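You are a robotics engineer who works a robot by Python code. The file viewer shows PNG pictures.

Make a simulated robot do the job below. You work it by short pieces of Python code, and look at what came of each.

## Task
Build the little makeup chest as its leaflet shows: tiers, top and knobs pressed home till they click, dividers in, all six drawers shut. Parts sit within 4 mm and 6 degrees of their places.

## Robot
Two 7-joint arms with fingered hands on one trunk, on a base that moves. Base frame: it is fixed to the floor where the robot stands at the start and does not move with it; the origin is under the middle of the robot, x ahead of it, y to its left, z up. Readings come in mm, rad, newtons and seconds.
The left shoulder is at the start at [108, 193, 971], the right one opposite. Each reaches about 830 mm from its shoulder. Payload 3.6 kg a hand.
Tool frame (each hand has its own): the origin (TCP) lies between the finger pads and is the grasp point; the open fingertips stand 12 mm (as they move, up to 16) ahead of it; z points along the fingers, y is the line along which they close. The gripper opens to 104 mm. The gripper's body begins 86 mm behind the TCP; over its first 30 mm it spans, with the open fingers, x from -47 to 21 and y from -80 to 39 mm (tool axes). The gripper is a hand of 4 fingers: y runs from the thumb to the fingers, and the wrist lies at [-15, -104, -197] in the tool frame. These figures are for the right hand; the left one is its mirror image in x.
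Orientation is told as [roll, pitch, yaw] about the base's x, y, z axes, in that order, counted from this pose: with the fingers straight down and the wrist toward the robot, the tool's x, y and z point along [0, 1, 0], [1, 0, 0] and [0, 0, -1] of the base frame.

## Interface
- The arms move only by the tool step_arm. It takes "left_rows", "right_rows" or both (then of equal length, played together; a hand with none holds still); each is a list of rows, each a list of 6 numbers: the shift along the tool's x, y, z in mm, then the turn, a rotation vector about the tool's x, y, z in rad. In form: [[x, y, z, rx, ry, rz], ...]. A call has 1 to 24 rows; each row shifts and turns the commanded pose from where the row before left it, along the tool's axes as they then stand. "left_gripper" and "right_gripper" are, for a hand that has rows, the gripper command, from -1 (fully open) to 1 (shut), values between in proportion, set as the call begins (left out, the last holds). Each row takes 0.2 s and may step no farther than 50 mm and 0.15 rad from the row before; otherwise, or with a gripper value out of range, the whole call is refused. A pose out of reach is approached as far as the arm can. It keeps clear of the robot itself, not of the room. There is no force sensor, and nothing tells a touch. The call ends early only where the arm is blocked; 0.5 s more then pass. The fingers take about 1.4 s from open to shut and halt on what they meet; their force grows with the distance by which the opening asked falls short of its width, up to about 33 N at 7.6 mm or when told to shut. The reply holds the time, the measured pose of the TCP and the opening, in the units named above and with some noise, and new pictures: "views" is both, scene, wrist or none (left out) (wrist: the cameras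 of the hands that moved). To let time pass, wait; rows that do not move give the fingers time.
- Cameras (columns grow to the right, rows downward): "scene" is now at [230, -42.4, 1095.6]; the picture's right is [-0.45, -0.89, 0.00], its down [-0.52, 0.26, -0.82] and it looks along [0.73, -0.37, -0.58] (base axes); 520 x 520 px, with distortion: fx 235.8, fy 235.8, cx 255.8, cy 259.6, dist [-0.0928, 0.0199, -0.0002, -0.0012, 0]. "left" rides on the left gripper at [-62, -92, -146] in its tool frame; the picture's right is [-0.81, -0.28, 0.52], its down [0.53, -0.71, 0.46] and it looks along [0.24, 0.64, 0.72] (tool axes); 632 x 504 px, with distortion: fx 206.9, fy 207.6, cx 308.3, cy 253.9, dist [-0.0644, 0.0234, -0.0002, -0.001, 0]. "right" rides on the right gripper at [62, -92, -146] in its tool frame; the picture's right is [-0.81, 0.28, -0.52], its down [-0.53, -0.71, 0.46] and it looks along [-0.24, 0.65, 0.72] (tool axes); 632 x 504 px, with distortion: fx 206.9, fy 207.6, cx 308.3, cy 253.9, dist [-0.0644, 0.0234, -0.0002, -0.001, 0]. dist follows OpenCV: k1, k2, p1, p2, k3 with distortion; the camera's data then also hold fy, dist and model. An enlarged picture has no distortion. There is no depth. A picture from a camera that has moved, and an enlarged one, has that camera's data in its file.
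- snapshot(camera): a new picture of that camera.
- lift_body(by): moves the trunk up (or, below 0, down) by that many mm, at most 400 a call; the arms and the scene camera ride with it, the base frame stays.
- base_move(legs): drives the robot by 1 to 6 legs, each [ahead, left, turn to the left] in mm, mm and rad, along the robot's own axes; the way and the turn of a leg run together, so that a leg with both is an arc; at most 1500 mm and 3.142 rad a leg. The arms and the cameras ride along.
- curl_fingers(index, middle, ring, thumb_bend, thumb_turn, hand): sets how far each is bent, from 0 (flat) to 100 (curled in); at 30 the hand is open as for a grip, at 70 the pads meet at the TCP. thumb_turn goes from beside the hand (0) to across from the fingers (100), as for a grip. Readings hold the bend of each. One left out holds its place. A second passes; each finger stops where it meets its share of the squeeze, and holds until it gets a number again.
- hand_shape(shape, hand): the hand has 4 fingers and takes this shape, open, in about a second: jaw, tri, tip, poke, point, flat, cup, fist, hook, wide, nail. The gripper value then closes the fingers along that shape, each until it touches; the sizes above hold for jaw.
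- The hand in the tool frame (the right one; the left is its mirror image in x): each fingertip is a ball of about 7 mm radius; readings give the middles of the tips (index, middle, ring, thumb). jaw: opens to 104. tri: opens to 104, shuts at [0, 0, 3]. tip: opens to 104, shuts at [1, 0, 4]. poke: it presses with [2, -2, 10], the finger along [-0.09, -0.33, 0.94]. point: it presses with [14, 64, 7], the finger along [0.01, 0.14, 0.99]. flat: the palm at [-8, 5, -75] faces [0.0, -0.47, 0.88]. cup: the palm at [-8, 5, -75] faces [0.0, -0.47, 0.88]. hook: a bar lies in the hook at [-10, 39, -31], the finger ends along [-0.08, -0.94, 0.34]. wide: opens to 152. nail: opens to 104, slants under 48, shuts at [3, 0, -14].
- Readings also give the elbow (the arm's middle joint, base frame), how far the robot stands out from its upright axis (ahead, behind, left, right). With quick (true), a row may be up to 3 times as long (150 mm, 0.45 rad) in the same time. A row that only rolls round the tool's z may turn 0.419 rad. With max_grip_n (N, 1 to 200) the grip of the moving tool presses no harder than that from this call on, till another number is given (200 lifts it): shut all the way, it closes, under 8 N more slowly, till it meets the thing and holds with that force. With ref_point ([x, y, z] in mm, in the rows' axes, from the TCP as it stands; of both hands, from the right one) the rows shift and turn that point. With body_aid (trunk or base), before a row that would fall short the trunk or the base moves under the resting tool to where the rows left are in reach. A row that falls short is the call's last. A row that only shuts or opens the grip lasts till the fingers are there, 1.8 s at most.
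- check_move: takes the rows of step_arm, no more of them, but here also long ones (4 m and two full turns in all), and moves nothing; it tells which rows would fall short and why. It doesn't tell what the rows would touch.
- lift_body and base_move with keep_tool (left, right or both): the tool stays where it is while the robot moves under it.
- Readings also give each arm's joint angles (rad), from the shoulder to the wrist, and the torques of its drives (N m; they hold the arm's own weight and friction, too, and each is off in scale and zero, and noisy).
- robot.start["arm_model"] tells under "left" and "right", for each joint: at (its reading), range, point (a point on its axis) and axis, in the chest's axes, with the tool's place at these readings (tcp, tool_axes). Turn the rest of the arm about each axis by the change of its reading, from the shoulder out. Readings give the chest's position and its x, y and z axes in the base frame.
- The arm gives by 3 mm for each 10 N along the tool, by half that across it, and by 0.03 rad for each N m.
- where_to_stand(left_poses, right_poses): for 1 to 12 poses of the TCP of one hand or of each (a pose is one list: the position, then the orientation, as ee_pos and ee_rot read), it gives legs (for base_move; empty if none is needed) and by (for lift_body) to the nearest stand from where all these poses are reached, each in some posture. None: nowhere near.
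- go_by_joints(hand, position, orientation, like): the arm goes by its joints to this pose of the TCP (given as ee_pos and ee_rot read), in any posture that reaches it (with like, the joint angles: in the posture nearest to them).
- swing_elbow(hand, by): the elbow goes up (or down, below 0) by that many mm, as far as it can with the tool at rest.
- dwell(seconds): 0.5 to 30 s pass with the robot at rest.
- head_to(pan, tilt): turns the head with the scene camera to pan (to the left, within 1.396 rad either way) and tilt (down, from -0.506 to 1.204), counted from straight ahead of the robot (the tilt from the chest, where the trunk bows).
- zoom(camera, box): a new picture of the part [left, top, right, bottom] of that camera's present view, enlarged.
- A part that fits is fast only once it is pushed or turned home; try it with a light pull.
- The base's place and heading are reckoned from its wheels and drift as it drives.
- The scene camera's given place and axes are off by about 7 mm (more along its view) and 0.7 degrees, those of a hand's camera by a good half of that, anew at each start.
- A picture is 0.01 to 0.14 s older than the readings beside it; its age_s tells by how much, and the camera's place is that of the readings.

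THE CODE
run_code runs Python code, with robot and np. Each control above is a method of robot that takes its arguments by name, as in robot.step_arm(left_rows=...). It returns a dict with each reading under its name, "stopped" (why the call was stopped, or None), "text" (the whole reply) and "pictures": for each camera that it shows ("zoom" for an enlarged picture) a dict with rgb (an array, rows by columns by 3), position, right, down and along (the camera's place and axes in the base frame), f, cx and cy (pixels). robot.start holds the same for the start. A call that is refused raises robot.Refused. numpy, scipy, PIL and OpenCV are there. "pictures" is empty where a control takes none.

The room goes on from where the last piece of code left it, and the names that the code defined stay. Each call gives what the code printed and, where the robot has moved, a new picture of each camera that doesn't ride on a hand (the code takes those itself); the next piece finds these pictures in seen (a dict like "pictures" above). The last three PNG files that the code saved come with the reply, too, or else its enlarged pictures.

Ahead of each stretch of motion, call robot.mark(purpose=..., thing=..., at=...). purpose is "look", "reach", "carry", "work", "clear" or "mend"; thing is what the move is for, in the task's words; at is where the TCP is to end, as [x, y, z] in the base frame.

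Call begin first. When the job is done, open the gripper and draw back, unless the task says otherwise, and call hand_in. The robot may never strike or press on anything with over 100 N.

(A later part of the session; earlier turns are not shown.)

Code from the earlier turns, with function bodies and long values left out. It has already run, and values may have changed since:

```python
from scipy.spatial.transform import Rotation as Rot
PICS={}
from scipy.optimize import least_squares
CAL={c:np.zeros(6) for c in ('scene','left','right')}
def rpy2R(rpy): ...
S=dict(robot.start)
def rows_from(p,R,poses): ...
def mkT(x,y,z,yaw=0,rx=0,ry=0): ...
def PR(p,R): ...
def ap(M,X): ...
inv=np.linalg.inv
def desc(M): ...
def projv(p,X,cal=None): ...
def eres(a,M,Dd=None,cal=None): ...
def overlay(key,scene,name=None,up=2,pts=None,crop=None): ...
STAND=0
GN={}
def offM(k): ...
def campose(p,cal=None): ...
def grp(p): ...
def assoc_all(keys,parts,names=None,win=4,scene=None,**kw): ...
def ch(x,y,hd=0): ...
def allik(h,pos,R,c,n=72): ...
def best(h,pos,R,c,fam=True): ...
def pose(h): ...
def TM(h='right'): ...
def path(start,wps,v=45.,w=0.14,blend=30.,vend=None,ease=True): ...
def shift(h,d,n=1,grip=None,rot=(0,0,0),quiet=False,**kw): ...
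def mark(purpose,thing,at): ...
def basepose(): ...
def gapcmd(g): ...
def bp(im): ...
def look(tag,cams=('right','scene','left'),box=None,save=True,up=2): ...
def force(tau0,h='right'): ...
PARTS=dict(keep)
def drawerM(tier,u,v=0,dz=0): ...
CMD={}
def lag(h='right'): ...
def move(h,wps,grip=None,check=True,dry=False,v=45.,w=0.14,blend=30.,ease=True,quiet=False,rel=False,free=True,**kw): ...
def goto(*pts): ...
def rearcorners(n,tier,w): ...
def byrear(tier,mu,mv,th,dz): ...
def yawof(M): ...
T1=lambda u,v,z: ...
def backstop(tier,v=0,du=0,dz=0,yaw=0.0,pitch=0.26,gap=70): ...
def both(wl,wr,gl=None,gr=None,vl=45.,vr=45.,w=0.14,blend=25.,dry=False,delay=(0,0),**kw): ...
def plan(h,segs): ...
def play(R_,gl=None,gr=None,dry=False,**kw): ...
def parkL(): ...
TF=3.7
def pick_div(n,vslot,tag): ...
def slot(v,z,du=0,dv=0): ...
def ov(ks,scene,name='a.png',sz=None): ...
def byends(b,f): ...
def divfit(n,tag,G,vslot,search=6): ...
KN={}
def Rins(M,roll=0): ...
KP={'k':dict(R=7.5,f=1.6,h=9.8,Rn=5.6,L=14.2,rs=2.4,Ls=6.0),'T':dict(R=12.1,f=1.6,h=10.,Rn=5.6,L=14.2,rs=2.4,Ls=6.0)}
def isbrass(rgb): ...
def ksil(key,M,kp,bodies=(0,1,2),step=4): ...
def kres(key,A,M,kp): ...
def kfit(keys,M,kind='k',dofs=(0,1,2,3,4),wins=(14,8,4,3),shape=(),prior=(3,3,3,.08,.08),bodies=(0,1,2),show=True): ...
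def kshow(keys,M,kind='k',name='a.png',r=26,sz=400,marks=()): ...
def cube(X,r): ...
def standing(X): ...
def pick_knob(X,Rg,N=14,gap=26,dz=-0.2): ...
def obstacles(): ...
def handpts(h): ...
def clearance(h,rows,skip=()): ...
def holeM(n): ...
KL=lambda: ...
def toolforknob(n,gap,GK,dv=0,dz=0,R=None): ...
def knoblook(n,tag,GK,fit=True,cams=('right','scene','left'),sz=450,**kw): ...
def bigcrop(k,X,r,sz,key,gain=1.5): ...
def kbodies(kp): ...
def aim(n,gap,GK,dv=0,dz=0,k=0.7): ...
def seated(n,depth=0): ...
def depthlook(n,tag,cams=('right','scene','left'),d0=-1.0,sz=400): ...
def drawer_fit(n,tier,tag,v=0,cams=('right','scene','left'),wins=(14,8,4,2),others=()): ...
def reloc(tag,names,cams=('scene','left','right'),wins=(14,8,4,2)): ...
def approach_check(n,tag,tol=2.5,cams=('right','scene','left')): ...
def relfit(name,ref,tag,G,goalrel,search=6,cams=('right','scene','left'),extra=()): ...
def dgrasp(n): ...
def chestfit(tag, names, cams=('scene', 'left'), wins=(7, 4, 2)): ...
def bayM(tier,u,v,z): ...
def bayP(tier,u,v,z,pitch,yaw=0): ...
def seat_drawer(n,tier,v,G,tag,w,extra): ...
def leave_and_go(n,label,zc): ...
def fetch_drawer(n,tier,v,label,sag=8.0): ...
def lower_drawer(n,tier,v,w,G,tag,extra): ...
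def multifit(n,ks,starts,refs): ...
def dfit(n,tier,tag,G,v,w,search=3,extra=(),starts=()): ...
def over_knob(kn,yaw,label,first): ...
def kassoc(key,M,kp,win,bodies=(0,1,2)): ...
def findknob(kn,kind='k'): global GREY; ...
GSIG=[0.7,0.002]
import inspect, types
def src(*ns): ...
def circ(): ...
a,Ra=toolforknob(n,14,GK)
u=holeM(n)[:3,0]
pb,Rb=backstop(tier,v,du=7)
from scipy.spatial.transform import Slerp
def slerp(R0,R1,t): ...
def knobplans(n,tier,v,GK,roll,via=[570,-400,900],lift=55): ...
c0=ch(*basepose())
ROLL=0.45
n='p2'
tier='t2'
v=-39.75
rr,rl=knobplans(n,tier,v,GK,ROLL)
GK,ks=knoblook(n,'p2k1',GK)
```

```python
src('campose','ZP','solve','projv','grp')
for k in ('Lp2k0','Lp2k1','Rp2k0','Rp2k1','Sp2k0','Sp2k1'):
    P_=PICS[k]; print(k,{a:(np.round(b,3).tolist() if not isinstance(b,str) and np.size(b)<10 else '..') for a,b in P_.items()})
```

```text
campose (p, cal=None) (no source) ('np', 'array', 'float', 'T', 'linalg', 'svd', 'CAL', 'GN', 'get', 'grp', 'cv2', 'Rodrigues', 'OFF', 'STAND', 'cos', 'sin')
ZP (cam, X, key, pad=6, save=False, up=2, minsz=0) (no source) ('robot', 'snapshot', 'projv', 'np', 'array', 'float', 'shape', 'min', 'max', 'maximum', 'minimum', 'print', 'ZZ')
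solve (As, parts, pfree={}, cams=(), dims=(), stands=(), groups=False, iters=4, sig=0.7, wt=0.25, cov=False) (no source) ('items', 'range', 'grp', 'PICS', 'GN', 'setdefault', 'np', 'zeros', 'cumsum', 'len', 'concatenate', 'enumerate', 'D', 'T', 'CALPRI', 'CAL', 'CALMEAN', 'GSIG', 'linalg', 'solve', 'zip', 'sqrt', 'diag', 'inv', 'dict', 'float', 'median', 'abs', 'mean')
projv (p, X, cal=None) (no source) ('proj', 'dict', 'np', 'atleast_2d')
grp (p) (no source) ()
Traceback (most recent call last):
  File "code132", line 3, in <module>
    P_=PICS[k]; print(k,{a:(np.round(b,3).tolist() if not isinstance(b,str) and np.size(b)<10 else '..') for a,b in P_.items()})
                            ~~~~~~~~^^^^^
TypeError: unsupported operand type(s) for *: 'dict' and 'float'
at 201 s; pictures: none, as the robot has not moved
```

```python
for k in ('Lp2k0','Lp2k1','Rp2k0','Rp2k1','Sp2k0','Sp2k1'):
    P_=PICS[k]; print(k,{a:(np.round(b,3).tolist() if isinstance(b,(np.ndarray,list,float,int)) and np.size(b)<10 else type(b).__name__) for a,b in P_.items()}); print('   grp',grp(P_),GN.get(grp(P_)), campose(P_)[0])
print(GSIG, CAL)
import dis
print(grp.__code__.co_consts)
```

```text
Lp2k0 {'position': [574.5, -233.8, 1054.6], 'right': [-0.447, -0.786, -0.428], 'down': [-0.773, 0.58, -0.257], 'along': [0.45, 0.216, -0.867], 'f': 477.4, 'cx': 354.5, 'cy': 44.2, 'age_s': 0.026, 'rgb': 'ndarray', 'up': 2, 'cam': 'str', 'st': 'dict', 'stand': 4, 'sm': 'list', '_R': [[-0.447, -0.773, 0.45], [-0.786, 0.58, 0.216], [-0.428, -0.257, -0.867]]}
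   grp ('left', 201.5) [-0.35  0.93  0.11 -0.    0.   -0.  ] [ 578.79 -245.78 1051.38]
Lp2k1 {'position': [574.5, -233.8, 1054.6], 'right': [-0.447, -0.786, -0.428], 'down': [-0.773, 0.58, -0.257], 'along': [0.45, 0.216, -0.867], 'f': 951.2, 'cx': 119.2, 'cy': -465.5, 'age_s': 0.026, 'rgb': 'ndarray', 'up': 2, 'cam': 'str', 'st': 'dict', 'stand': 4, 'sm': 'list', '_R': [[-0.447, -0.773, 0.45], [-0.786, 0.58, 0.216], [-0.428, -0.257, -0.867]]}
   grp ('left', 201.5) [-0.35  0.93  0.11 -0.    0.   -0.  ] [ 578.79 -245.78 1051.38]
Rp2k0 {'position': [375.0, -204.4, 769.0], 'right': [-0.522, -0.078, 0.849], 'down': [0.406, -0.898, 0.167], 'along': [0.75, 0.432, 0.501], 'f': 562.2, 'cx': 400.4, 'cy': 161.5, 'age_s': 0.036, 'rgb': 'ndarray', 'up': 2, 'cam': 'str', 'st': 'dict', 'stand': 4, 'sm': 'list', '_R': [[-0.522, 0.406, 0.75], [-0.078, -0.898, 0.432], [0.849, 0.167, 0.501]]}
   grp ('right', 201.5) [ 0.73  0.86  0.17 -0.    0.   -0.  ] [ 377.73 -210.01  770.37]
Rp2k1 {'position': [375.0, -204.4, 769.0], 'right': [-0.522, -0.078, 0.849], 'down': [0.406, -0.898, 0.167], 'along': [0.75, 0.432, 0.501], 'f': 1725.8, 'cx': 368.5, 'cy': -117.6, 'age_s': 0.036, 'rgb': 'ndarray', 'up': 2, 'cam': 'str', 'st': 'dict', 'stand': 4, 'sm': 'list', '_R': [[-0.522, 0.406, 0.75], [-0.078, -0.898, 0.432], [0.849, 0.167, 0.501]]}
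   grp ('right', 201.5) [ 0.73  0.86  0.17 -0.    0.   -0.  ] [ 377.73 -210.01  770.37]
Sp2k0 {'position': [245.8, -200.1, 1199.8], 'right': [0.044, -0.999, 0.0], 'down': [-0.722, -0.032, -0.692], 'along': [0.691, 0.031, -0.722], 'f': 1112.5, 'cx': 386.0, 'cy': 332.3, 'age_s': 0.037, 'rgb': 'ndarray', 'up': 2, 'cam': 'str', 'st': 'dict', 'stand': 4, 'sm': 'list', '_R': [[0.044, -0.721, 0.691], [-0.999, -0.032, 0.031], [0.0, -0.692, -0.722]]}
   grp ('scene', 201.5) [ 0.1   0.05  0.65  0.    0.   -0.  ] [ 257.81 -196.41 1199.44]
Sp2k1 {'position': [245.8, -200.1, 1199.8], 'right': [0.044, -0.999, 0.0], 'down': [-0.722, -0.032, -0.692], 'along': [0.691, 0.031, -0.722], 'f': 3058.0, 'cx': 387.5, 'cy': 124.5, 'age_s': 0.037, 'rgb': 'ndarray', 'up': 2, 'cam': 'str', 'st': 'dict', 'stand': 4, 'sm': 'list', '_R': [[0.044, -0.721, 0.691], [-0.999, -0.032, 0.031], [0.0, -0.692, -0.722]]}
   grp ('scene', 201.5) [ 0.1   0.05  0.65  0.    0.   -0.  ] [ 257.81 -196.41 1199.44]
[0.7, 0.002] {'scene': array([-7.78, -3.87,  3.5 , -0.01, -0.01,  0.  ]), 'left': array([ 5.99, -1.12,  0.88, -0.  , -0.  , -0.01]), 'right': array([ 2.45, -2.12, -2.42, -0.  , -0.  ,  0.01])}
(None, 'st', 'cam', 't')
at 201 s; pictures: none, as the robot has not moved
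```

```python
def planrel(h,wps,**kw):
    st=pose(h); return rows_from(*st,path(st,wps,**kw))
def close_in(n,tier,v,GK,gap=3.5):
    mark('work','knob into '+n+' drawer',toolforknob(n,-4,GK,R=pose('right')[1])[0])
    play({'left':planrel('left',[backstop(tier,v,du=-0.5)],v=4,w=0.03),'right':planrel('right',[aim(n,gap,GK)],v=5,w=0.03)})
close_in(n,tier,v,GK)
ks=drawer_fit(n,tier,'p2k2',v,others=('t1',))
GK,ks=knoblook(n,'p2k3',GK)
```

```text
left t 202.8 p [ 629.28 -184.18  889.2 ] rpy [-0.17 14.9  -4.1 ] gap 73.3 lag [0.66 0.44 1.27] q [ 2.   0.4 -1.3  1.6  1.1 -1.6  1. ] elb [ 423.   84. 1059.] 
right t 202.8 p [ 541.13 -169.05  866.5 ] rpy [-93.16 -25.78  87.11] gap 5.3 lag [ 0.88  0.32 -0.19] q [ 1.5  0.5 -1.9  2.  -1.2 -1.3  0.7] elb [ 360. -523.  916.] 
p2 rel p=[-1.38 -1.    0.  ] rpy(deg)=[0.   0.   0.05] med 0.24 inl 0.90 n 1524 | t2 p=[ 616.44 -134.87  843.95] rpy(deg)=[ 0.    0.   -4.24]
knob fit [('Rp2k3', 45, 0, 0.86), ('Sp2k3', 35, 8, 0.47), ('Lp2k3', 81, 30, 0.53)] dx [ 0.31 -0.12 -1.13] [-1.6  0.3]
tip in hole frame [-3.82 -0.96  1.36] axis yaw,pitch [-1.27  0.43] | GK p [-1.94 -0.97  1.1 ] axis [ 0.03 -0.04  1.  ]
at 203 s; pictures: scene, a.png
```

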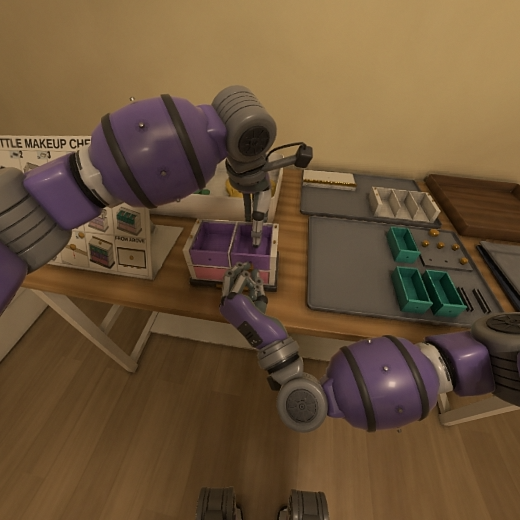

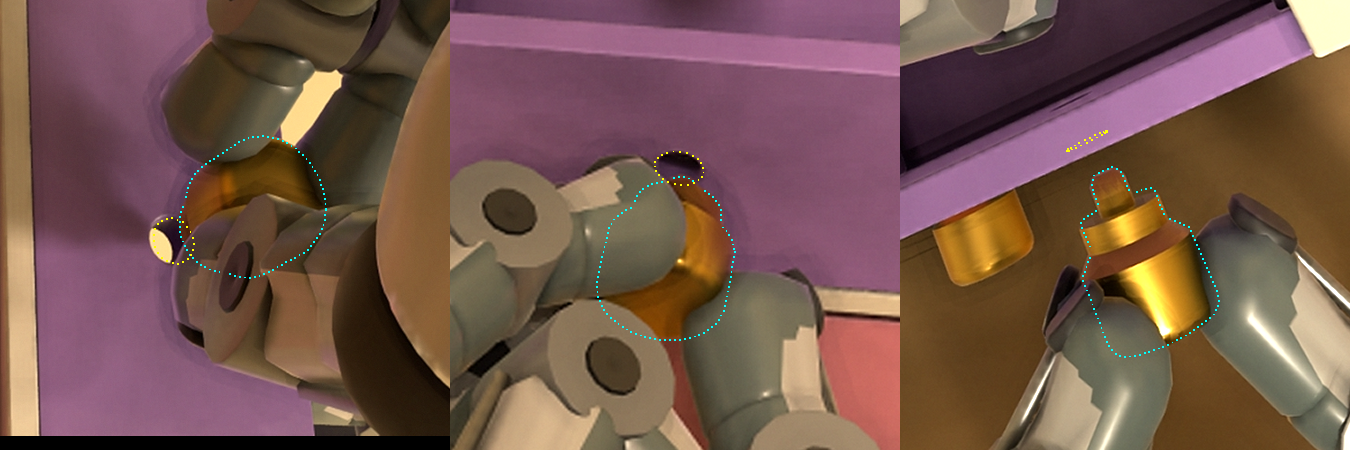

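```python
tau0=np.array(S['right_joint torques'])
move('right',[aim(n,1.5,GK,dz=0.2,k=0.5),aim(n,-3,GK,dz=0.2,k=0.5)],v=3,w=0.03,rel=True,blend=0.3,free=False)
ks=drawer_fit(n,tier,'p2k4',v,others=('t1',))
GK2,ks=knoblook(n,'p2k5',GK); print(force(tau0))
```

```text
right t 204.1 p [ 546.23 -169.4   865.1 ] rpy [-92.42 -25.67  87.4 ] gap 5.3 lag [-0.85 -0.28 -0.47] q [ 1.5  0.5 -1.9  2.  -1.2 -1.3  0.7] elb [ 362. -525.  920.] 
p2 rel p=[-1.36 -0.96  0.  ] rpy(deg)=[0.   0.   0.05] med 0.29 inl 0.91 n 1594 | t2 p=[ 616.06 -134.84  843.95] rpy(deg)=[ 0.    0.   -4.23]
knob fit [('Rp2k5', 43, 0, 0.72), ('Sp2k5', 29, 4, 0.63), ('Lp2k5', 41, 0, 0.47)] dx [ 0.44 -0.22  0.45] [ 0.9 -0.3]
tip in hole frame [ 2.13 -0.21 -0.17] axis yaw,pitch [-0.04 -1.  ] | GK p [-2.07 -0.52  1.57] axis [ 0.05 -0.03  1.  ]
[1.7  0.44 0.54]
at 204 s; pictures: scene, a.png
```

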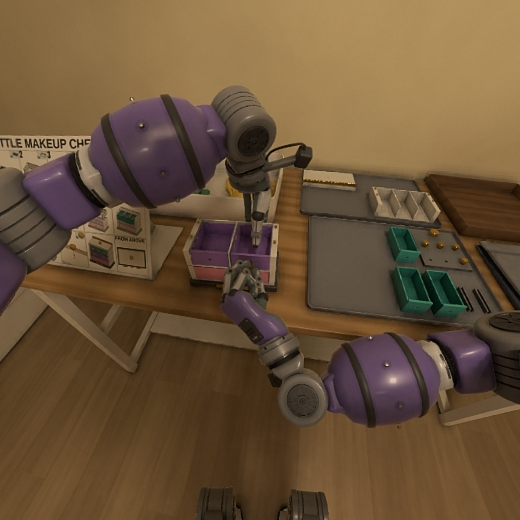

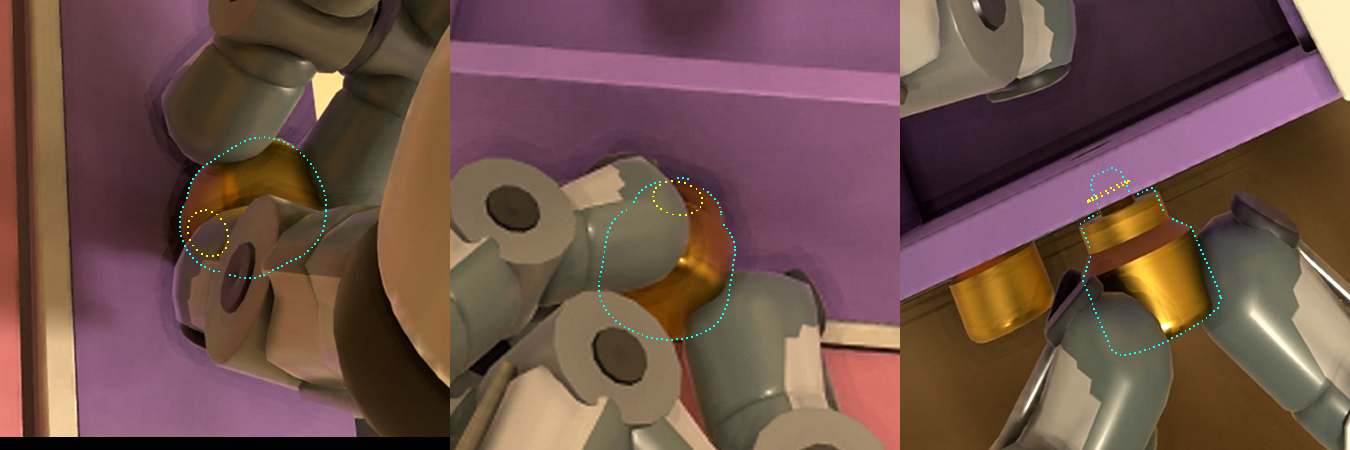

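```python
u=holeM(n)[:3,0]
shift('right',u*9,n=4)
print(force(tau0), lag(), lag('left'), S['right_fingertips'])
ks=drawer_fit(n,tier,'p2k6',v,others=('t1',))
GK2,ks=knoblook(n,'p2k7',GK)
```

```text
right t 205.4 p [ 549.13 -169.33  864.8 ] rpy [-92.48 -25.84  87.63] gap 4.0 lag [-6.92  0.44 -0.8 ] q [ 1.5  0.5 -1.9  2.  -1.2 -1.3  0.7] elb [ 363. -524.  920.] 
[11.75 -1.16  0.16] [-6.92  0.44 -0.8 ] [0.37 0.84 1.07] [[8.9, 5.5, 2.8], [-8.8, 7.8, 4.1], [-24.8, -4.1, -65.5], [-0.2, -12.6, 3.9]]
p2 rel p=[-1.34 -0.98  0.  ] rpy(deg)=[0.   0.   0.02] med 0.25 inl 0.92 n 1531 | t2 p=[ 616.87 -134.93  843.95] rpy(deg)=[ 0.    0.   -4.23]
knob fit [('Rp2k7', 33, 0, 0.54), ('Sp2k7', 30, 2, 0.88), ('Lp2k7', 29, 0, 0.17)] dx [ 0.17 -0.08  0.51] [1.3 0.7]
tip in hole frame [ 4.25  0.1  -0.45] axis yaw,pitch [ 1.01 -0.23] | GK p [-2.02 -0.92  1.61] axis [ 0.04 -0.01  1.  ]
at 205 s; pictures: scene, a.png
```

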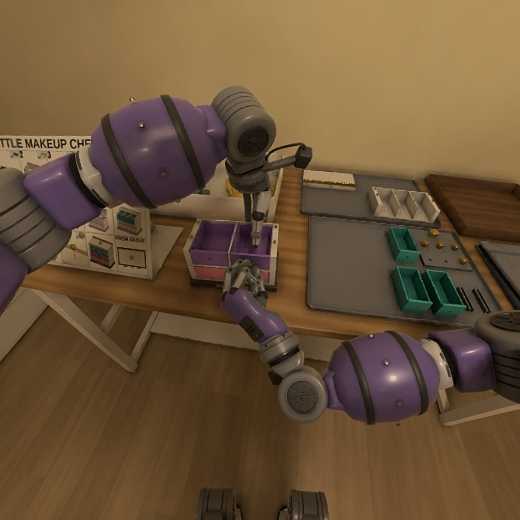

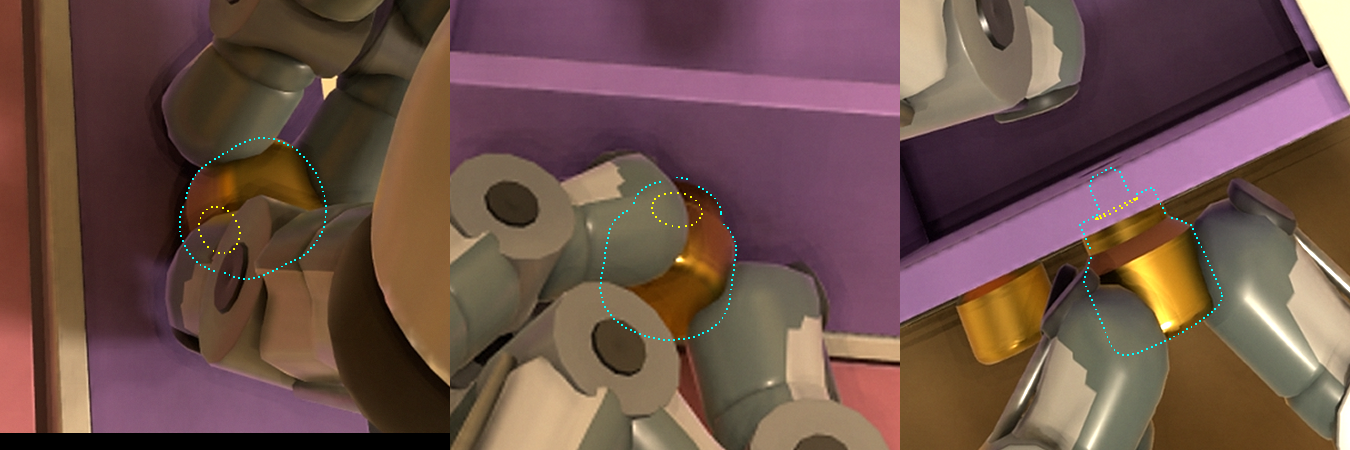

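```python
shift('right',-u*11.5,n=3)
print(force(tau0), lag())
ks=drawer_fit(n,tier,'p2k8',v,others=('t1',))
GK2,ks=knoblook(n,'p2k9',GK,sz=350)
```

```text
right t 206.5 p [ 544.24 -168.78  864.9 ] rpy [-92.53 -25.67  87.4 ] gap 3.9 lag [-0.35  0.12 -0.67] q [ 1.5  0.5 -1.9  2.  -1.2 -1.3  0.7] elb [ 358. -526.  918.] 
[-1.48 -2.92 -0.09] [-0.35  0.12 -0.67]
p2 rel p=[-2.4  -2.43  0.  ] rpy(deg)=[ 0.  0. -1.] med 0.26 inl 0.83 n 1355 | t2 p=[ 616.37 -134.88  843.95] rpy(deg)=[ 0.    0.   -4.29]
knob fit [('Rp2k9', 37, 0, 0.48), ('Sp2k9', 23, 1, 0.93), ('Lp2k9', 31, 0, 0.69)] dx [-0.86 -0.52  0.98] [-2.5  2.9]
tip in hole frame [ 1.35  0.11 -0.57] axis yaw,pitch [-0.32  3.6 ] | GK p [-0.68 -1.51  2.03] axis [-0.04 -0.02  1.  ]
at 206 s; pictures: scene, a.png
```

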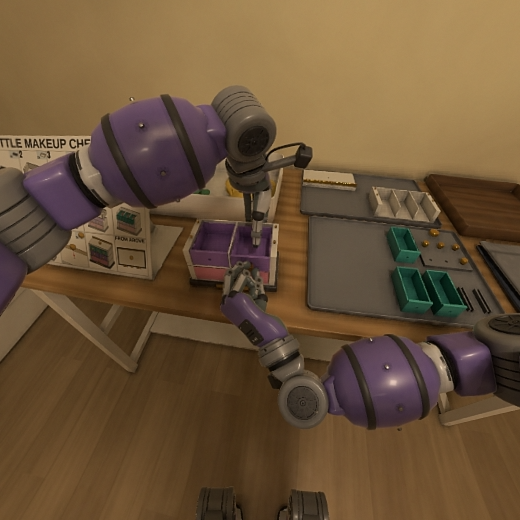

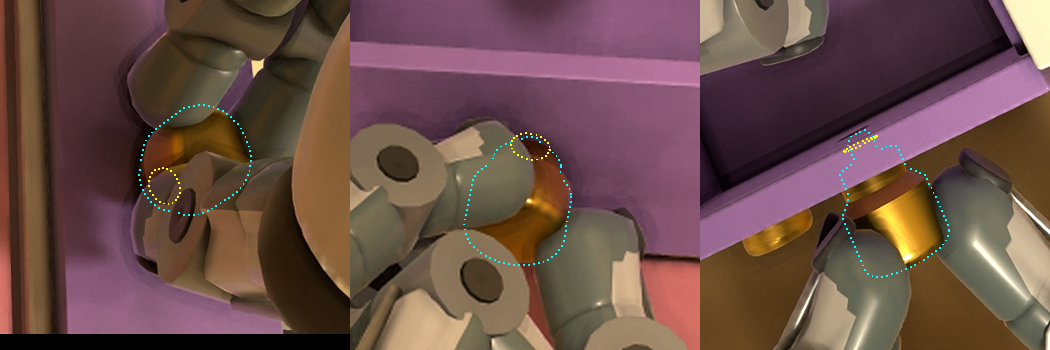

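```python
PARTS[n]=(PARTS[n][0],drawerM(tier,-5.4,v-1))
ks=drawer_fit(n,tier,'p2k8',v,others=('t1',),wins=(6,4,2))
GK2,ks=knoblook(n,'p2k9',GK,sz=350)
du=(inv(drawerM(tier,0,v))@PARTS[n][1])[0,3]
if du<-4:
    shift('right',u*7,n=2)
    PARTS[n]=(PARTS[n][0],drawerM(tier,-1.4,v-1))
    ks=drawer_fit(n,tier,'p2k10',v,others=('t1',),wins=(6,4,2)); print(force(tau0),lag())
```

```text
p2 rel p=[-5.51  0.02  0.  ] rpy(deg)=[0.   0.   1.24] med 0.27 inl 0.89 n 1657 | t2 p=[ 616.28 -134.84  843.95] rpy(deg)=[ 0.    0.   -4.25]
knob fit [('Rp2k9', 30, 0, 0.41), ('Sp2k9', 30, 0, 1.06), ('Lp2k9', 32, 0, 0.35)] dx [-0.06 -0.16  0.94] [-0.3  2.6]
tip in hole frame [ 4.51 -0.09 -0.  ] axis yaw,pitch [-0.89  2.26] | GK p [-1.6  -1.13  2.03] axis [-0. -0.  1.]
right t 207.2 p [ 549.74 -168.94  863.9 ] rpy [-92.48 -25.9   87.45] gap 4.0 lag [-1.83  0.46 -1.68] q [ 1.6  0.5 -1.9  2.  -1.2 -1.3  0.7] elb [ 368. -522.  920.] 
p2 rel p=[-1.37 -0.97  0.  ] rpy(deg)=[0.   0.   0.07] med 0.27 inl 0.93 n 1582 | t2 p=[ 616.33 -134.85  843.95] rpy(deg)=[ 0.    0.   -4.25]
[ 4.86 -1.51 -1.16] [-1.83  0.46 -1.68]
at 207 s; pictures: scene, a.png
```

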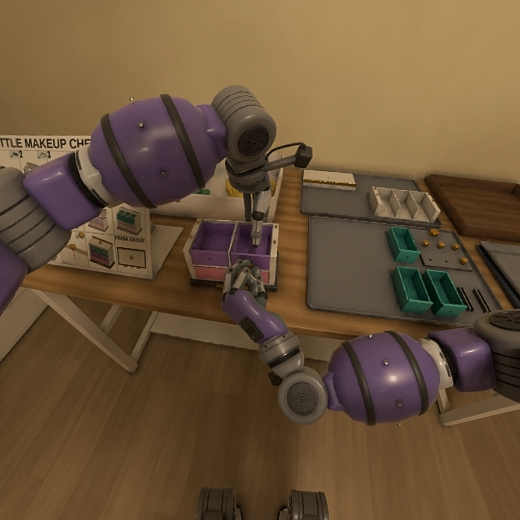

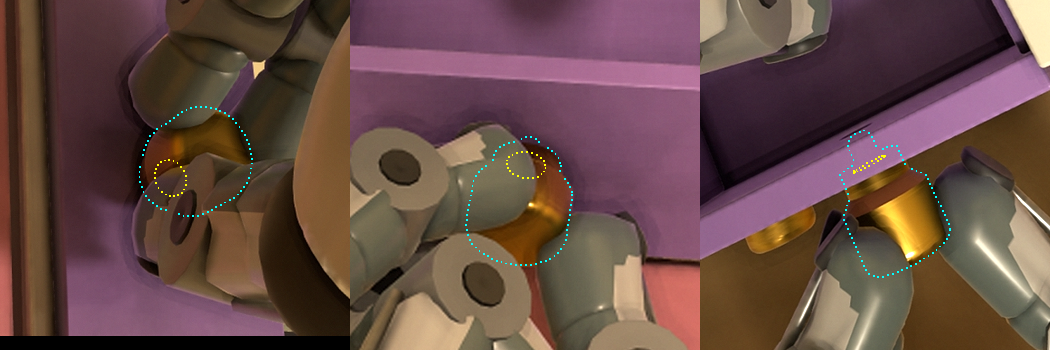

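```python
def leave_knob(kn,yaw,label,left=None):
    p,R=pose('right'); u=R[:,2].copy(); u[2]=0; u/=np.linalg.norm(u)
    mark('clear','knob',p-u*28)
    shift('right',-u*1.5,n=1,grip=gapcmd(24),max_grip_n=200,quiet=True); shift('right',[0,0,0],n=1,quiet=True)
    print(S['right_finger_gap'])
    p,R=pose('right'); g=KN[kn]; Rg=rpy2R([0,0,yaw]); mark('reach',label,g)
    Mc=offM(STAND)@CMD['right']; p,R=Mc[:3,3],Mc[:3,:3]
    rr=plan('right',[([(p-u*16,R)],dict(v=16,w=0.1,blend=5,ease=False)),([(p-u*30+[0,-6,8],R),([560,-400,905],slerp(R,Rg,0.5)),(g+[-15,25,70],Rg),(g+[0,0,38],Rg)],dict(v=45,w=0.14,blend=22))])
    R_={'right':rr}
    if left is not None: R_['left']=plan('left',left); clearance('left',R_['left'])
    clearance('right',rr); play(R_); return Rg
pl,Rl=pose('left'); pb,Rb=backstop('t2',39.75,du=7)
left=[([(pl+u*7+[0,0,4],Rl),(pl+u*7+[0,10,24],Rl),(pb+[0,-10,22],Rb),(pb,Rb)],dict(v=14,w=0.1,blend=8))]
Rg=leave_knob('k3',0.6,'knob for the left purple drawer',left)
X=findknob('k3')
```

```text
23.9
left clearance (mm,row,pt) {'t2': (18, 9, 10), 'p2': (29, 0, 10), 'p1': (27, 9, 10)}
right clearance (mm,row,pt) {}
right t 212.3 p [ 642.42 -688.15  846.3 ] rpy [ 0.06  0.   34.28] gap 23.9 lag [-0.01 -0.29  0.87] q [ 2.1  1.2 -1.6  1.   2.2 -1.  -1. ] elb [ 289. -666. 1079.] 
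left t 212.3 p [ 640.32 -105.2   890.3 ] rpy [-0.11 14.95 -4.68] gap 72.4 lag [-1.13 -0.19  1.45] q [ 2.   0.6 -1.3  1.6  1.2 -1.5  0.9] elb [ 400.  142. 1060.] 
knob fit [('Rkk3', 82, 0, 0.31)] dx [0.31 3.34 0.  ] [0. 0.]
knob fit [('Skk3', 104, 0, 0.42)] dx [0.55 2.85 0.  ] [0. 0.]
[array([ 0.31, -3.34,  0.  ]), array([ 0.55, -2.85,  0.  ])]
at 212 s; pictures: scene, b.png
```

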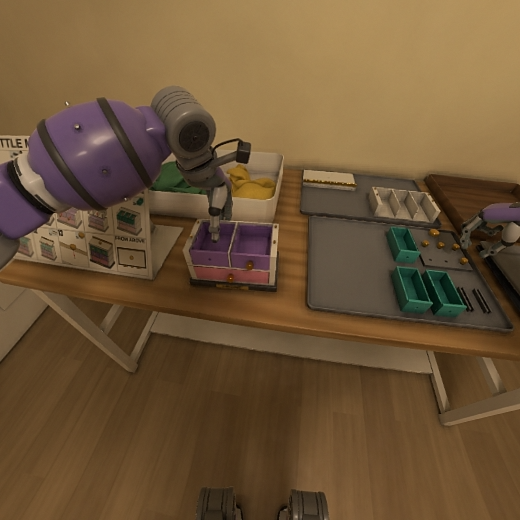

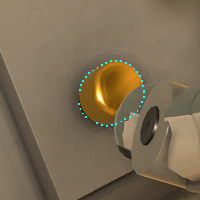

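```python
X=KN['k3']+[0.4,-3.1,0]
GK=pick_knob(X,Rg); print(circ(),desc(GK))
GK[:2,3]=circ()[0]
ks=look('k3g',cams=('right','scene'),box=cube(X,22),save=False); kshow(ks,TM()@GK,sz=300)
n='p1'; tier='t2'; v=39.75
def knobplanR(n,GK,roll,via=[570,-400,900],lift=55,gap=12):
    p,R=pose('right'); a,Ra=toolforknob(n,gap,GK,R=Rins(holeM(n),roll)); u=holeM(n)[:3,0]
    return plan('right',[([(p+[0,0,14],R)],dict(v=10,w=0.14,blend=5,ease=False)),([(p+[0,0,lift],R),(via,slerp(R,Ra,0.55)),(a-u*24+[0,-30,25],Ra),(a,Ra)],dict(v=45,w=0.14,blend=25))])
GK0=GK.copy(); GK0[:3,3]=[-1.3,-1.0,1.3]
rr=knobplanR(n,GK0,ROLL,via=[545,-380,900]); clearance('right',rr); play({'right':rr},dry=True)
```

```text
right t 213.5 p [ 643.   -690.66  805.9 ] rpy [ 0.    0.11 34.28] gap 25.2 lag [-0.49 -0.45 -0.06] q [ 2.   1.1 -1.7  0.9  2.2 -1.  -1.1] elb [ 293. -663. 1068.] 
[[9.1, 9.1, 3.6], [-9.1, 12.3, 4.5], [-24.6, -7.2, -58.5], [-0.3, -8.2, 2.6]] 6.3
(array([-1.26,  3.53]), np.float64(11.765447036371313)) p=[ 0.12  0.02 -0.75] rpy(deg)=[  0.29   0.01 124.23]
right clearance (mm,row,pt) {}
19 rows right hand would fall short: row 11, 12, 13, 14 (row 11: joint 4 at its end (1 is at the shoulder); short by 7.0 mm and 0.017 rad; another posture of the arm reaches the last pose; with body_aid the robot looks for a place from which the rows are in reach)
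at 215 s; pictures: scene, a.png
```

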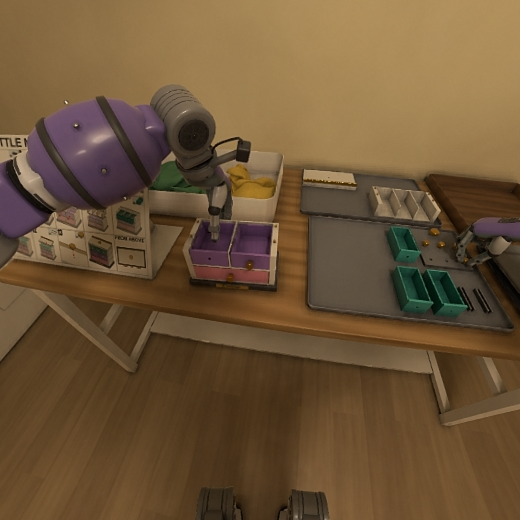

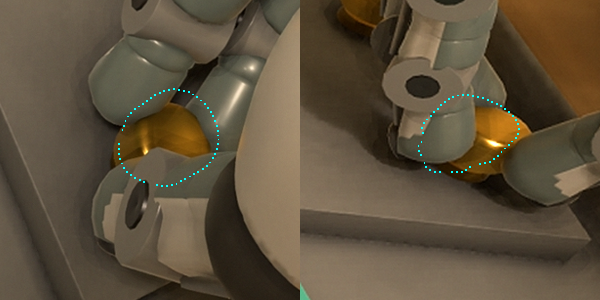

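```python
def knobplanR(n,GK,roll,via=[570,-400,900],t=0.55,lift=55,gap=12,back=22,upz=12,roll2=None):
    p,R=pose('right'); a,Ra=toolforknob(n,gap,GK,R=Rins(holeM(n),roll)); u=holeM(n)[:3,0]
    Rv=Ra if roll2 is None else Rins(holeM(n),roll2)
    return plan('right',[([(p+[0,0,14],R)],dict(v=10,w=0.14,blend=5,ease=False)),([(p+[0,0,lift],R),(via,slerp(R,Rv,t)),(a-u*back+[0,-30,upz],Ra),(a,Ra)],dict(v=45,w=0.14,blend=25))])
GK0=GK.copy(); GK0[:3,3]=[-1.5,2.0,0.8]
for kw in (dict(roll=0.7),dict(roll=0.9),dict(roll=0.7,via=[590,-400,890],t=0.5),dict(roll=0.7,roll2=1.3,via=[585,-400,890],t=0.5)):
    rr=knobplanR(n,GK0,**kw); print(kw); clearance('right',rr); play({'right':rr},dry=True)
```

```text
{'roll': 0.7}
right clearance (mm,row,pt) {}
19 rows every row is in reach
{'roll': 0.9}
right clearance (mm,row,pt) {'table': (37, 18, 6)}
19 rows every row is in reach
{'roll': 0.7, 'via': [590, -400, 890], 't': 0.5}
right clearance (mm,row,pt) {'t2': (31, 13, 10), 'p2': (37, 13, 10)}
19 rows every row is in reach
{'roll': 0.7, 'roll2': 1.3, 'via': [585, -400, 890], 't': 0.5}
right clearance (mm,row,pt) {'t2': (34, 13, 10)}
19 rows every row is in reach
at 215 s; pictures: scene
```

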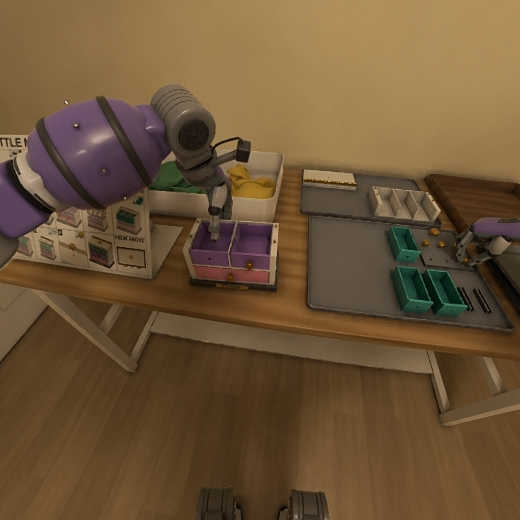

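```python
def tipclear(rows,GK):
    M=offM(STAND)@CMD['right']; out=[]
    for x in rows:
        M=M@PR(x[:3],Rot.from_rotvec(x[3:]).as_matrix()); out.append(ap(inv(PARTS['t2'][1])@M@GK,[0,0,KL()]))
    return np.round(out[-9:]).tolist()
rr=knobplanR(n,GK0,0.7); print(tipclear(rr,GK0))
mark('carry','knob for the left purple drawer',toolforknob(n,-4,GK0,R=Rins(holeM(n),0.7))[0])
play({'right':rr}); GK=GK0
print(circ(), S['right_finger_gap'])
ks=drawer_fit(n,tier,'p1k0',v,others=('t1',))
GK,ks=knoblook(n,'p1k1',GK)
```

```text
[[-15.0, -247.0, 45.0], [-26.0, -206.0, 43.0], [-36.0, -165.0, 41.0], [-46.0, -123.0, 40.0], [-57.0, -82.0, 38.0], [-68.0, -40.0, 37.0], [-78.0, 1.0, 34.0], [-70.0, 29.0, 27.0], [-62.0, 40.0, 23.0]]
right t 219.2 p [538.87 -89.92 862.6 ] rpy [-90.3  -40.05  86.14] gap 7.4 lag [ 0.36 -0.48 -1.14] q [ 1.4  0.2 -1.8  1.8 -1.2 -1.4  0.9] elb [ 366. -439.  881.] 
(array([-2.93,  2.43]), np.float64(12.356027236861785)) 7.4
p1 rel p=[ 0.29 -0.02  0.  ] rpy(deg)=[0.   0.   0.09] med 0.31 inl 0.83 n 1474 | t2 p=[ 615.95 -134.63  843.95] rpy(deg)=[ 0.    0.   -4.28]
knob fit [('Rp1k1', 28, 0, 0.75), ('Sp1k1', 48, 0, 1.01), ('Lp1k1', 81, 29, 0.76)] dx [2.45 0.98 1.39] [-0.3 -8.4]
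tip in hole frame [-12.11  -0.92  -0.77] axis yaw,pitch [-2.11 -7.82] | GK p [-4.08  4.1   2.24] axis [ 0.08 -0.12  0.99]
at 219 s; pictures: scene, a.png
```

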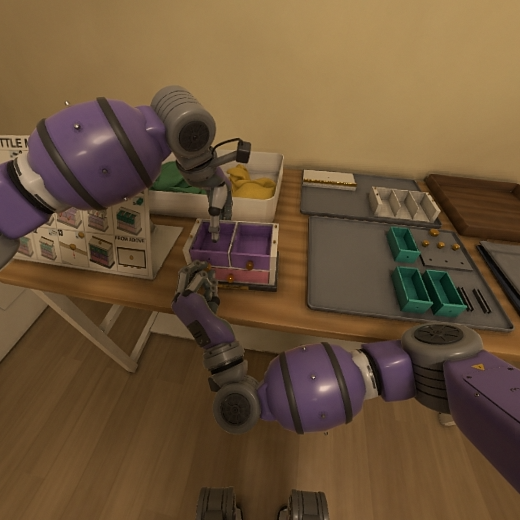

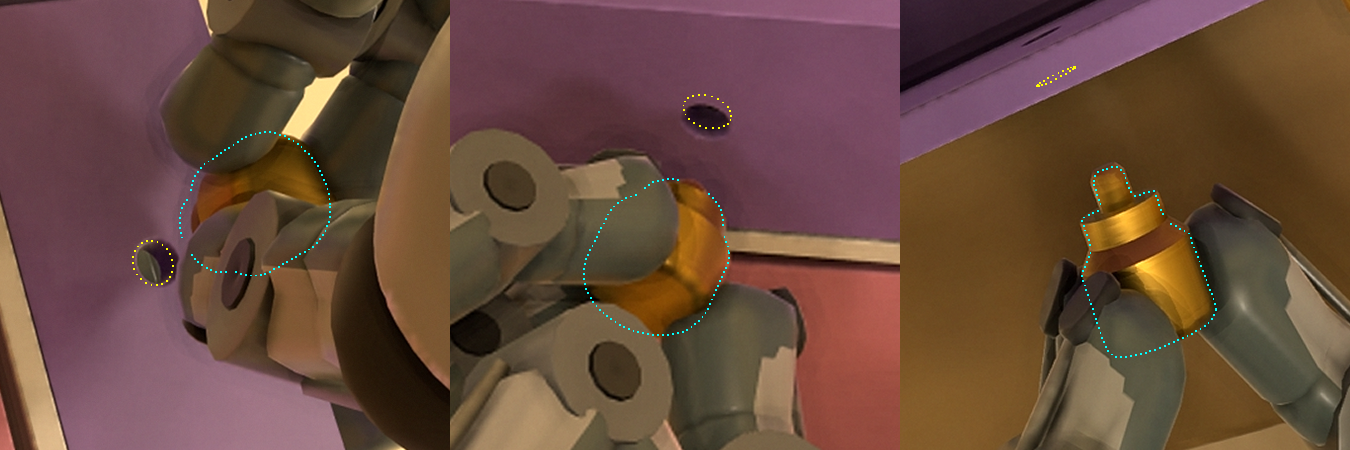

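```python
PARTS[n]=(PARTS[n][0],drawerM(tier,-1.8,v))
ks=drawer_fit(n,tier,'p1k0',v,others=('t1','p2'),wins=(3,2,2))
GKa,ks=knoblook(n,'p1k1',GK0,prior=(3,3,3,0.04,0.04))
GKb,ks=knoblook(n,'p1k1',GK,wins=(6,4,3))
```

```text
p1 rel p=[-1.2  -0.14  0.  ] rpy(deg)=[ 0.    0.   -0.07] med 0.26 inl 0.90 n 1892 | t2 p=[ 615.95 -134.69  843.95] rpy(deg)=[ 0.    0.   -4.22]
knob fit [('Rp1k1', 24, 0, 0.47), ('Sp1k1', 38, 0, 1.17), ('Lp1k1', 71, 28, 1.11)] dx [2.83 0.95 1.58] [-4.5 -5. ]
tip in hole frame [-10.34  -1.43   0.58] axis yaw,pitch [-5.13 -3.48] | GK p [-3.79  4.39  2.41] axis [-0.01 -0.11  0.99]
knob fit [('Rp1k1', 25, 0, 1.16), ('Sp1k1', 51, 0, 1.32), ('Lp1k1', 82, 28, 0.98)] dx [0.54 0.15 0.12] [ 2.9 -5.8]
tip in hole frame [-10.66  -0.55  -1.67] axis yaw,pitch [ -0.73 -14.05] | GK p [-4.98  4.71  2.54] axis [ 0.18 -0.17  0.97]
at 219 s; pictures: a.png
```

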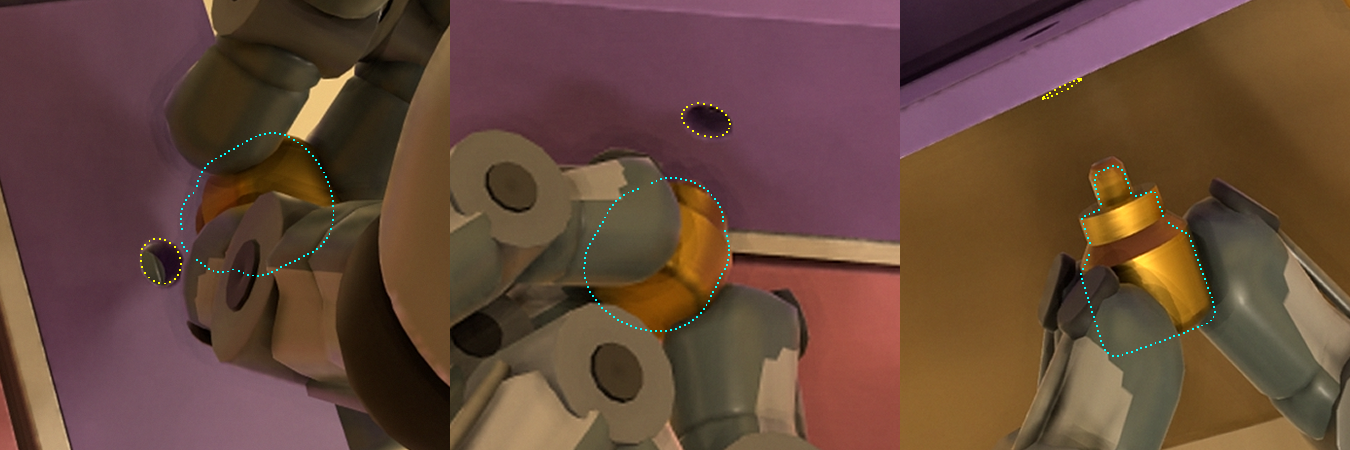

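```python
M=TM()@GKa
def kraw(ks,M,r=14,sz=500,kind='k',name='a.png',c=(0,0,11)):
    from PIL import Image, ImageDraw
    ims=[]
    for k in ks:
        P_=PICS[k]; C=ap(M,c); q=projv(P_,C)[0]; cp,cR=campose(P_)[:2]; d=np.linalg.norm(C-cp)
        s=np.linalg.norm(projv(P_,C+cR[:,0]*r)[0]-q)
        im=Image.fromarray(P_['rgb']).transform((sz,sz),Image.EXTENT,(q[0]-s+.5,q[1]-s+.5,q[0]+s+.5,q[1]+s+.5),Image.BICUBIC)
        a=np.clip((np.array(im)/255.)**0.65*255,0,255).astype('uint8'); im=Image.fromarray(a); dr=ImageDraw.Draw(im); K=KP[kind]; t=np.linspace(0,2*np.pi,40)
        for rr_,zz,col in ((K['R'],K['f'],'cyan'),(K['R'],K['h'],'cyan'),(K['Rn'],K['L'],'lime'),(K['rs'],K['L']+K['Ls'],'white')):
            for x,y in (projv(P_,ap(M,np.stack([rr_*np.cos(t),rr_*np.sin(t),0*t+zz],1)))-q+s)*sz/(2*s): dr.rectangle([x-.6,y-.6,x+.6,y+.6],fill=col)
        ims.append(np.array(im))
    Image.fromarray(np.hstack(ims)).save(name)
kraw(ks,M)
```

```text
at 219 s; pictures: a.png
```

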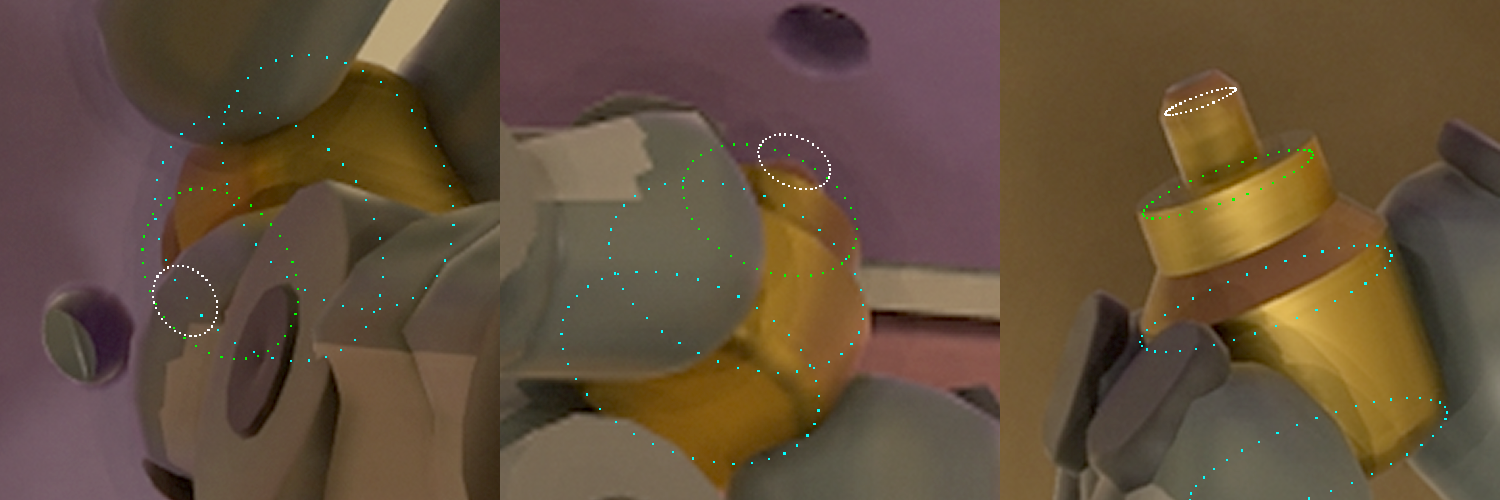

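```python
def kplain(ks,M,r=10,sz=600,name='a.png',c=(0,0,13),g=0.65):
    from PIL import Image
    ims=[]; info=[]
    for k in ks:
        P_=PICS[k]; C=ap(M,c); q=projv(P_,C)[0]; cp,cR=campose(P_)[:2]
        s=np.linalg.norm(projv(P_,C+cR[:,0]*r)[0]-q); d=(cp-C)/np.linalg.norm(cp-C); print(k,'cam dir in knob frame',M[:3,:3].T@d,'world',d)
        im=Image.fromarray(P_['rgb']).transform((sz,sz),Image.EXTENT,(q[0]-s+.5,q[1]-s+.5,q[0]+s+.5,q[1]+s+.5),Image.BICUBIC)
        ims.append(np.clip((np.array(im)/255.)**g*255,0,255).astype('uint8')); info.append((k,q,s,sz))
    Image.fromarray(np.hstack(ims)).save(name); return info
info=kplain(ks[1:],M)
print(S['right_fingertips'])
```

```text
Sp1k1 cam dir in knob frame [ 0.57  0.51 -0.65] world [-0.65 -0.23  0.73]
Lp1k1 cam dir in knob frame [0.79 0.59 0.15] world [ 0.15 -0.38  0.91]
[[8.2, 7.8, 3.5], [-10.5, 12.2, 2.6], [-25.3, -5.9, -65.1], [-1.2, -9.8, 2.0]]
at 219 s; pictures: a.png
```

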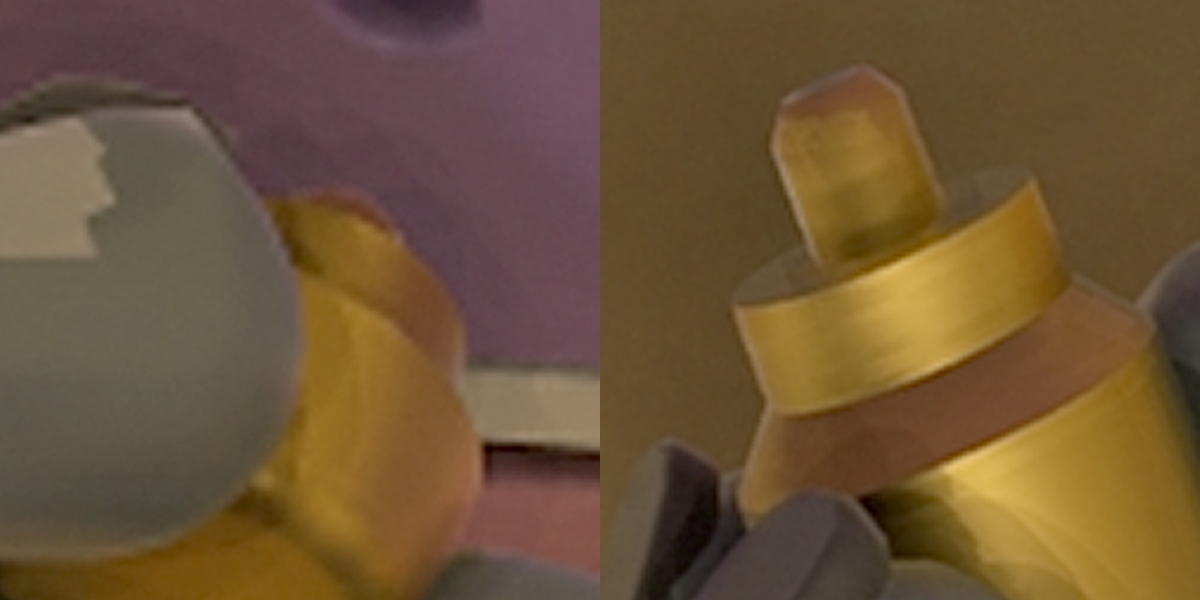

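```python
def ringfit(info,obs,M0,prior=(4,4,4,.15,.15)):
    # obs: (picture index, (x,y) in the shown tile, radius, z) ; radius 0 = centre point
    t=np.linspace(0,2*np.pi,361)
    def res(x):
        M=M0@PR(x[:3],Rot.from_rotvec([x[3],x[4],0]).as_matrix()); r=[]
        for i,xy,rad,z in obs:
            k,q,s,sz=info[i]; Q=(projv(PICS[k],ap(M,np.stack([rad*np.cos(t),rad*np.sin(t),0*t+z],1)))-q+s)*sz/(2*s); d=Q-np.array(xy)
            if rad==0: r+=list(d[0]/5)
            else:
                j=np.argmin(np.linalg.norm(d,axis=1)); tg=Q[min(j+1,360)]-Q[max(j-1,0)]; tg/=np.linalg.norm(tg); r.append((d[j,0]*tg[1]-d[j,1]*tg[0])/5)
        return np.r_[r,x/np.array(prior)]
    s=least_squares(res,np.zeros(5),x_scale=[1,1,1,.05,.05]); print(np.round(s.fun,1)); x=s.x
    return M0@PR(x[:3],Rot.from_rotvec([x[3],x[4],0]).as_matrix())
L=14.2
obs=[(1,(225,85),0,L+5.4),(1,(285,240),0,L),(1,(290,266),5.4,L),(1,(300,379),5.4,10.9),(1,(349,413),0,8.7),(1,(360,463),7.5,8.7),
     (0,(280,205),5.4,L),(0,(400,240),5.4,L),(0,(440,286),5.4,L),(0,(463,335),5.4,L),(0,(483,450),7.5,8.7),(0,(390,318),7.5,8.7),(0,(345,189),2.4,L+4.4)]
Mk=ringfit(info,obs,M); H=holeM(n)
print('tip',ap(inv(H)@Mk,[0,0,L+5.4]),'collar',ap(inv(H)@Mk,[0,0,L]),'axis',np.degrees((inv(H)@Mk)[1:3,2]),desc(inv(TM())@Mk))
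KP0=dict(KP['k']); KP['k'].update(R=7.5,Rn=5.4,rs=2.4,Ls=5.4); kraw(ks,Mk); KP['k'].update(KP0)
```

```text
[-1.9 -4.5  0.4  0.3  1.9 -1.6  2.7  3.5  0.1  0.7 -0.9  0.  -0.4 -0.4 -0.5  0.7 -0.5  0.   0.   0.7 -0.1]
tip [-9.02 -0.34 -2.15] collar [-14.38  -0.37  -1.58] axis [ 0.3  -6.07] p=[-2.86  2.76  2.37] rpy(deg)=[  1.75  -6.06 124.42]
at 219 s; pictures: a.png
```

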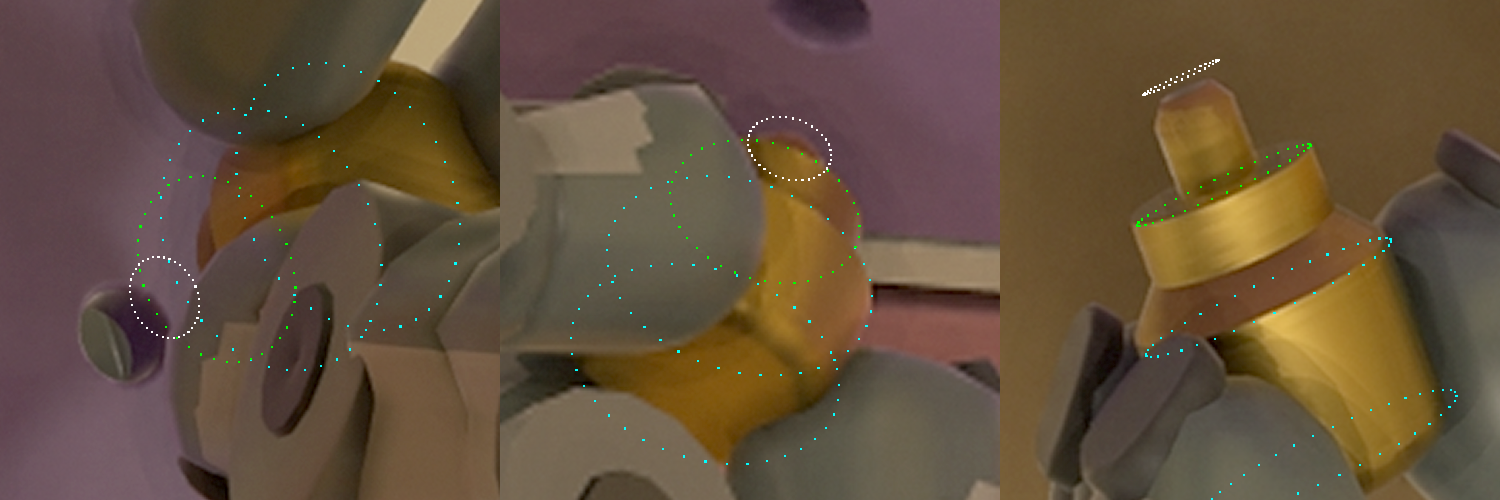

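```python
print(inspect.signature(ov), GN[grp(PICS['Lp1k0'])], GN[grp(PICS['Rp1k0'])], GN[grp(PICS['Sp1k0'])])
As=assoc_all(['Lp1k0'],PARTS,names=['p1','t2','p2','t1'],win=6)
print([(a['part'],len(a['ids']),np.round(np.percentile(eres(a,PARTS[a['part']][1]),[10,50,90]),2).tolist()) for a in As])
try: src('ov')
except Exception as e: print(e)
```

```text
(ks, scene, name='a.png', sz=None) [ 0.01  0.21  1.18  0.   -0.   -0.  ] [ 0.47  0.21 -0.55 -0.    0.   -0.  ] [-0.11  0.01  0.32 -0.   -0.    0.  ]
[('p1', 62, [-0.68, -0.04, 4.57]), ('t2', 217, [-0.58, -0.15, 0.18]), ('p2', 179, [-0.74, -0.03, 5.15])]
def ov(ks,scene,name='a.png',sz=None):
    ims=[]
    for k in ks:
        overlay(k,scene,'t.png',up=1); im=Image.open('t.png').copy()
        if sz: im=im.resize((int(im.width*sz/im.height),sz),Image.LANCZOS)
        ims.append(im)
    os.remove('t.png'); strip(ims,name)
at 219 s; pictures: none, as the robot has not moved
```

```python
ov(['Lp1k0'],{m:PARTS[m] for m in ('p1','p2','t2')},sz=900)
```

```text
Traceback (most recent call last):
  File "code148", line 1, in <module>
    ov(['Lp1k0'],{m:PARTS[m] for m in ('p1','p2','t2')},sz=900)
    ~~^^^^^^^^^^^^^^^^^^^^^^^^^^^^^^^^^^^^^^^^^^^^^^^^^^^^^^^^^
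  File "code76", line 5, in ov
    overlay(k,scene,'t.png',up=1); im=Image.open('t.png').copy()
    ~~~~~~~^^^^^^^^^^^^^^^^^^^^^^
TypeError: cannot unpack non-iterable NoneType object
at 219 s; pictures: none, as the robot has not moved
```

```python
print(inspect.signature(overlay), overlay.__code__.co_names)
try:
    ov(['Lp1k0'],[PARTS[m] for m in ('p1','p2','t2')],sz=900)
except Exception as e:
    print(e); ov(['Lp1k0'],PARTS,sz=900)
```

```text
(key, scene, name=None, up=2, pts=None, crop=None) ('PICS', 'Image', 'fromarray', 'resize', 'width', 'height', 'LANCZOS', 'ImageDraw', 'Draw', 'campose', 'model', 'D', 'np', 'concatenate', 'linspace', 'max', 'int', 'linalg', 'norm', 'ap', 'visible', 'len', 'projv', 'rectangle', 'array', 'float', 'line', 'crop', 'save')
at 219 s; pictures: a.png
```

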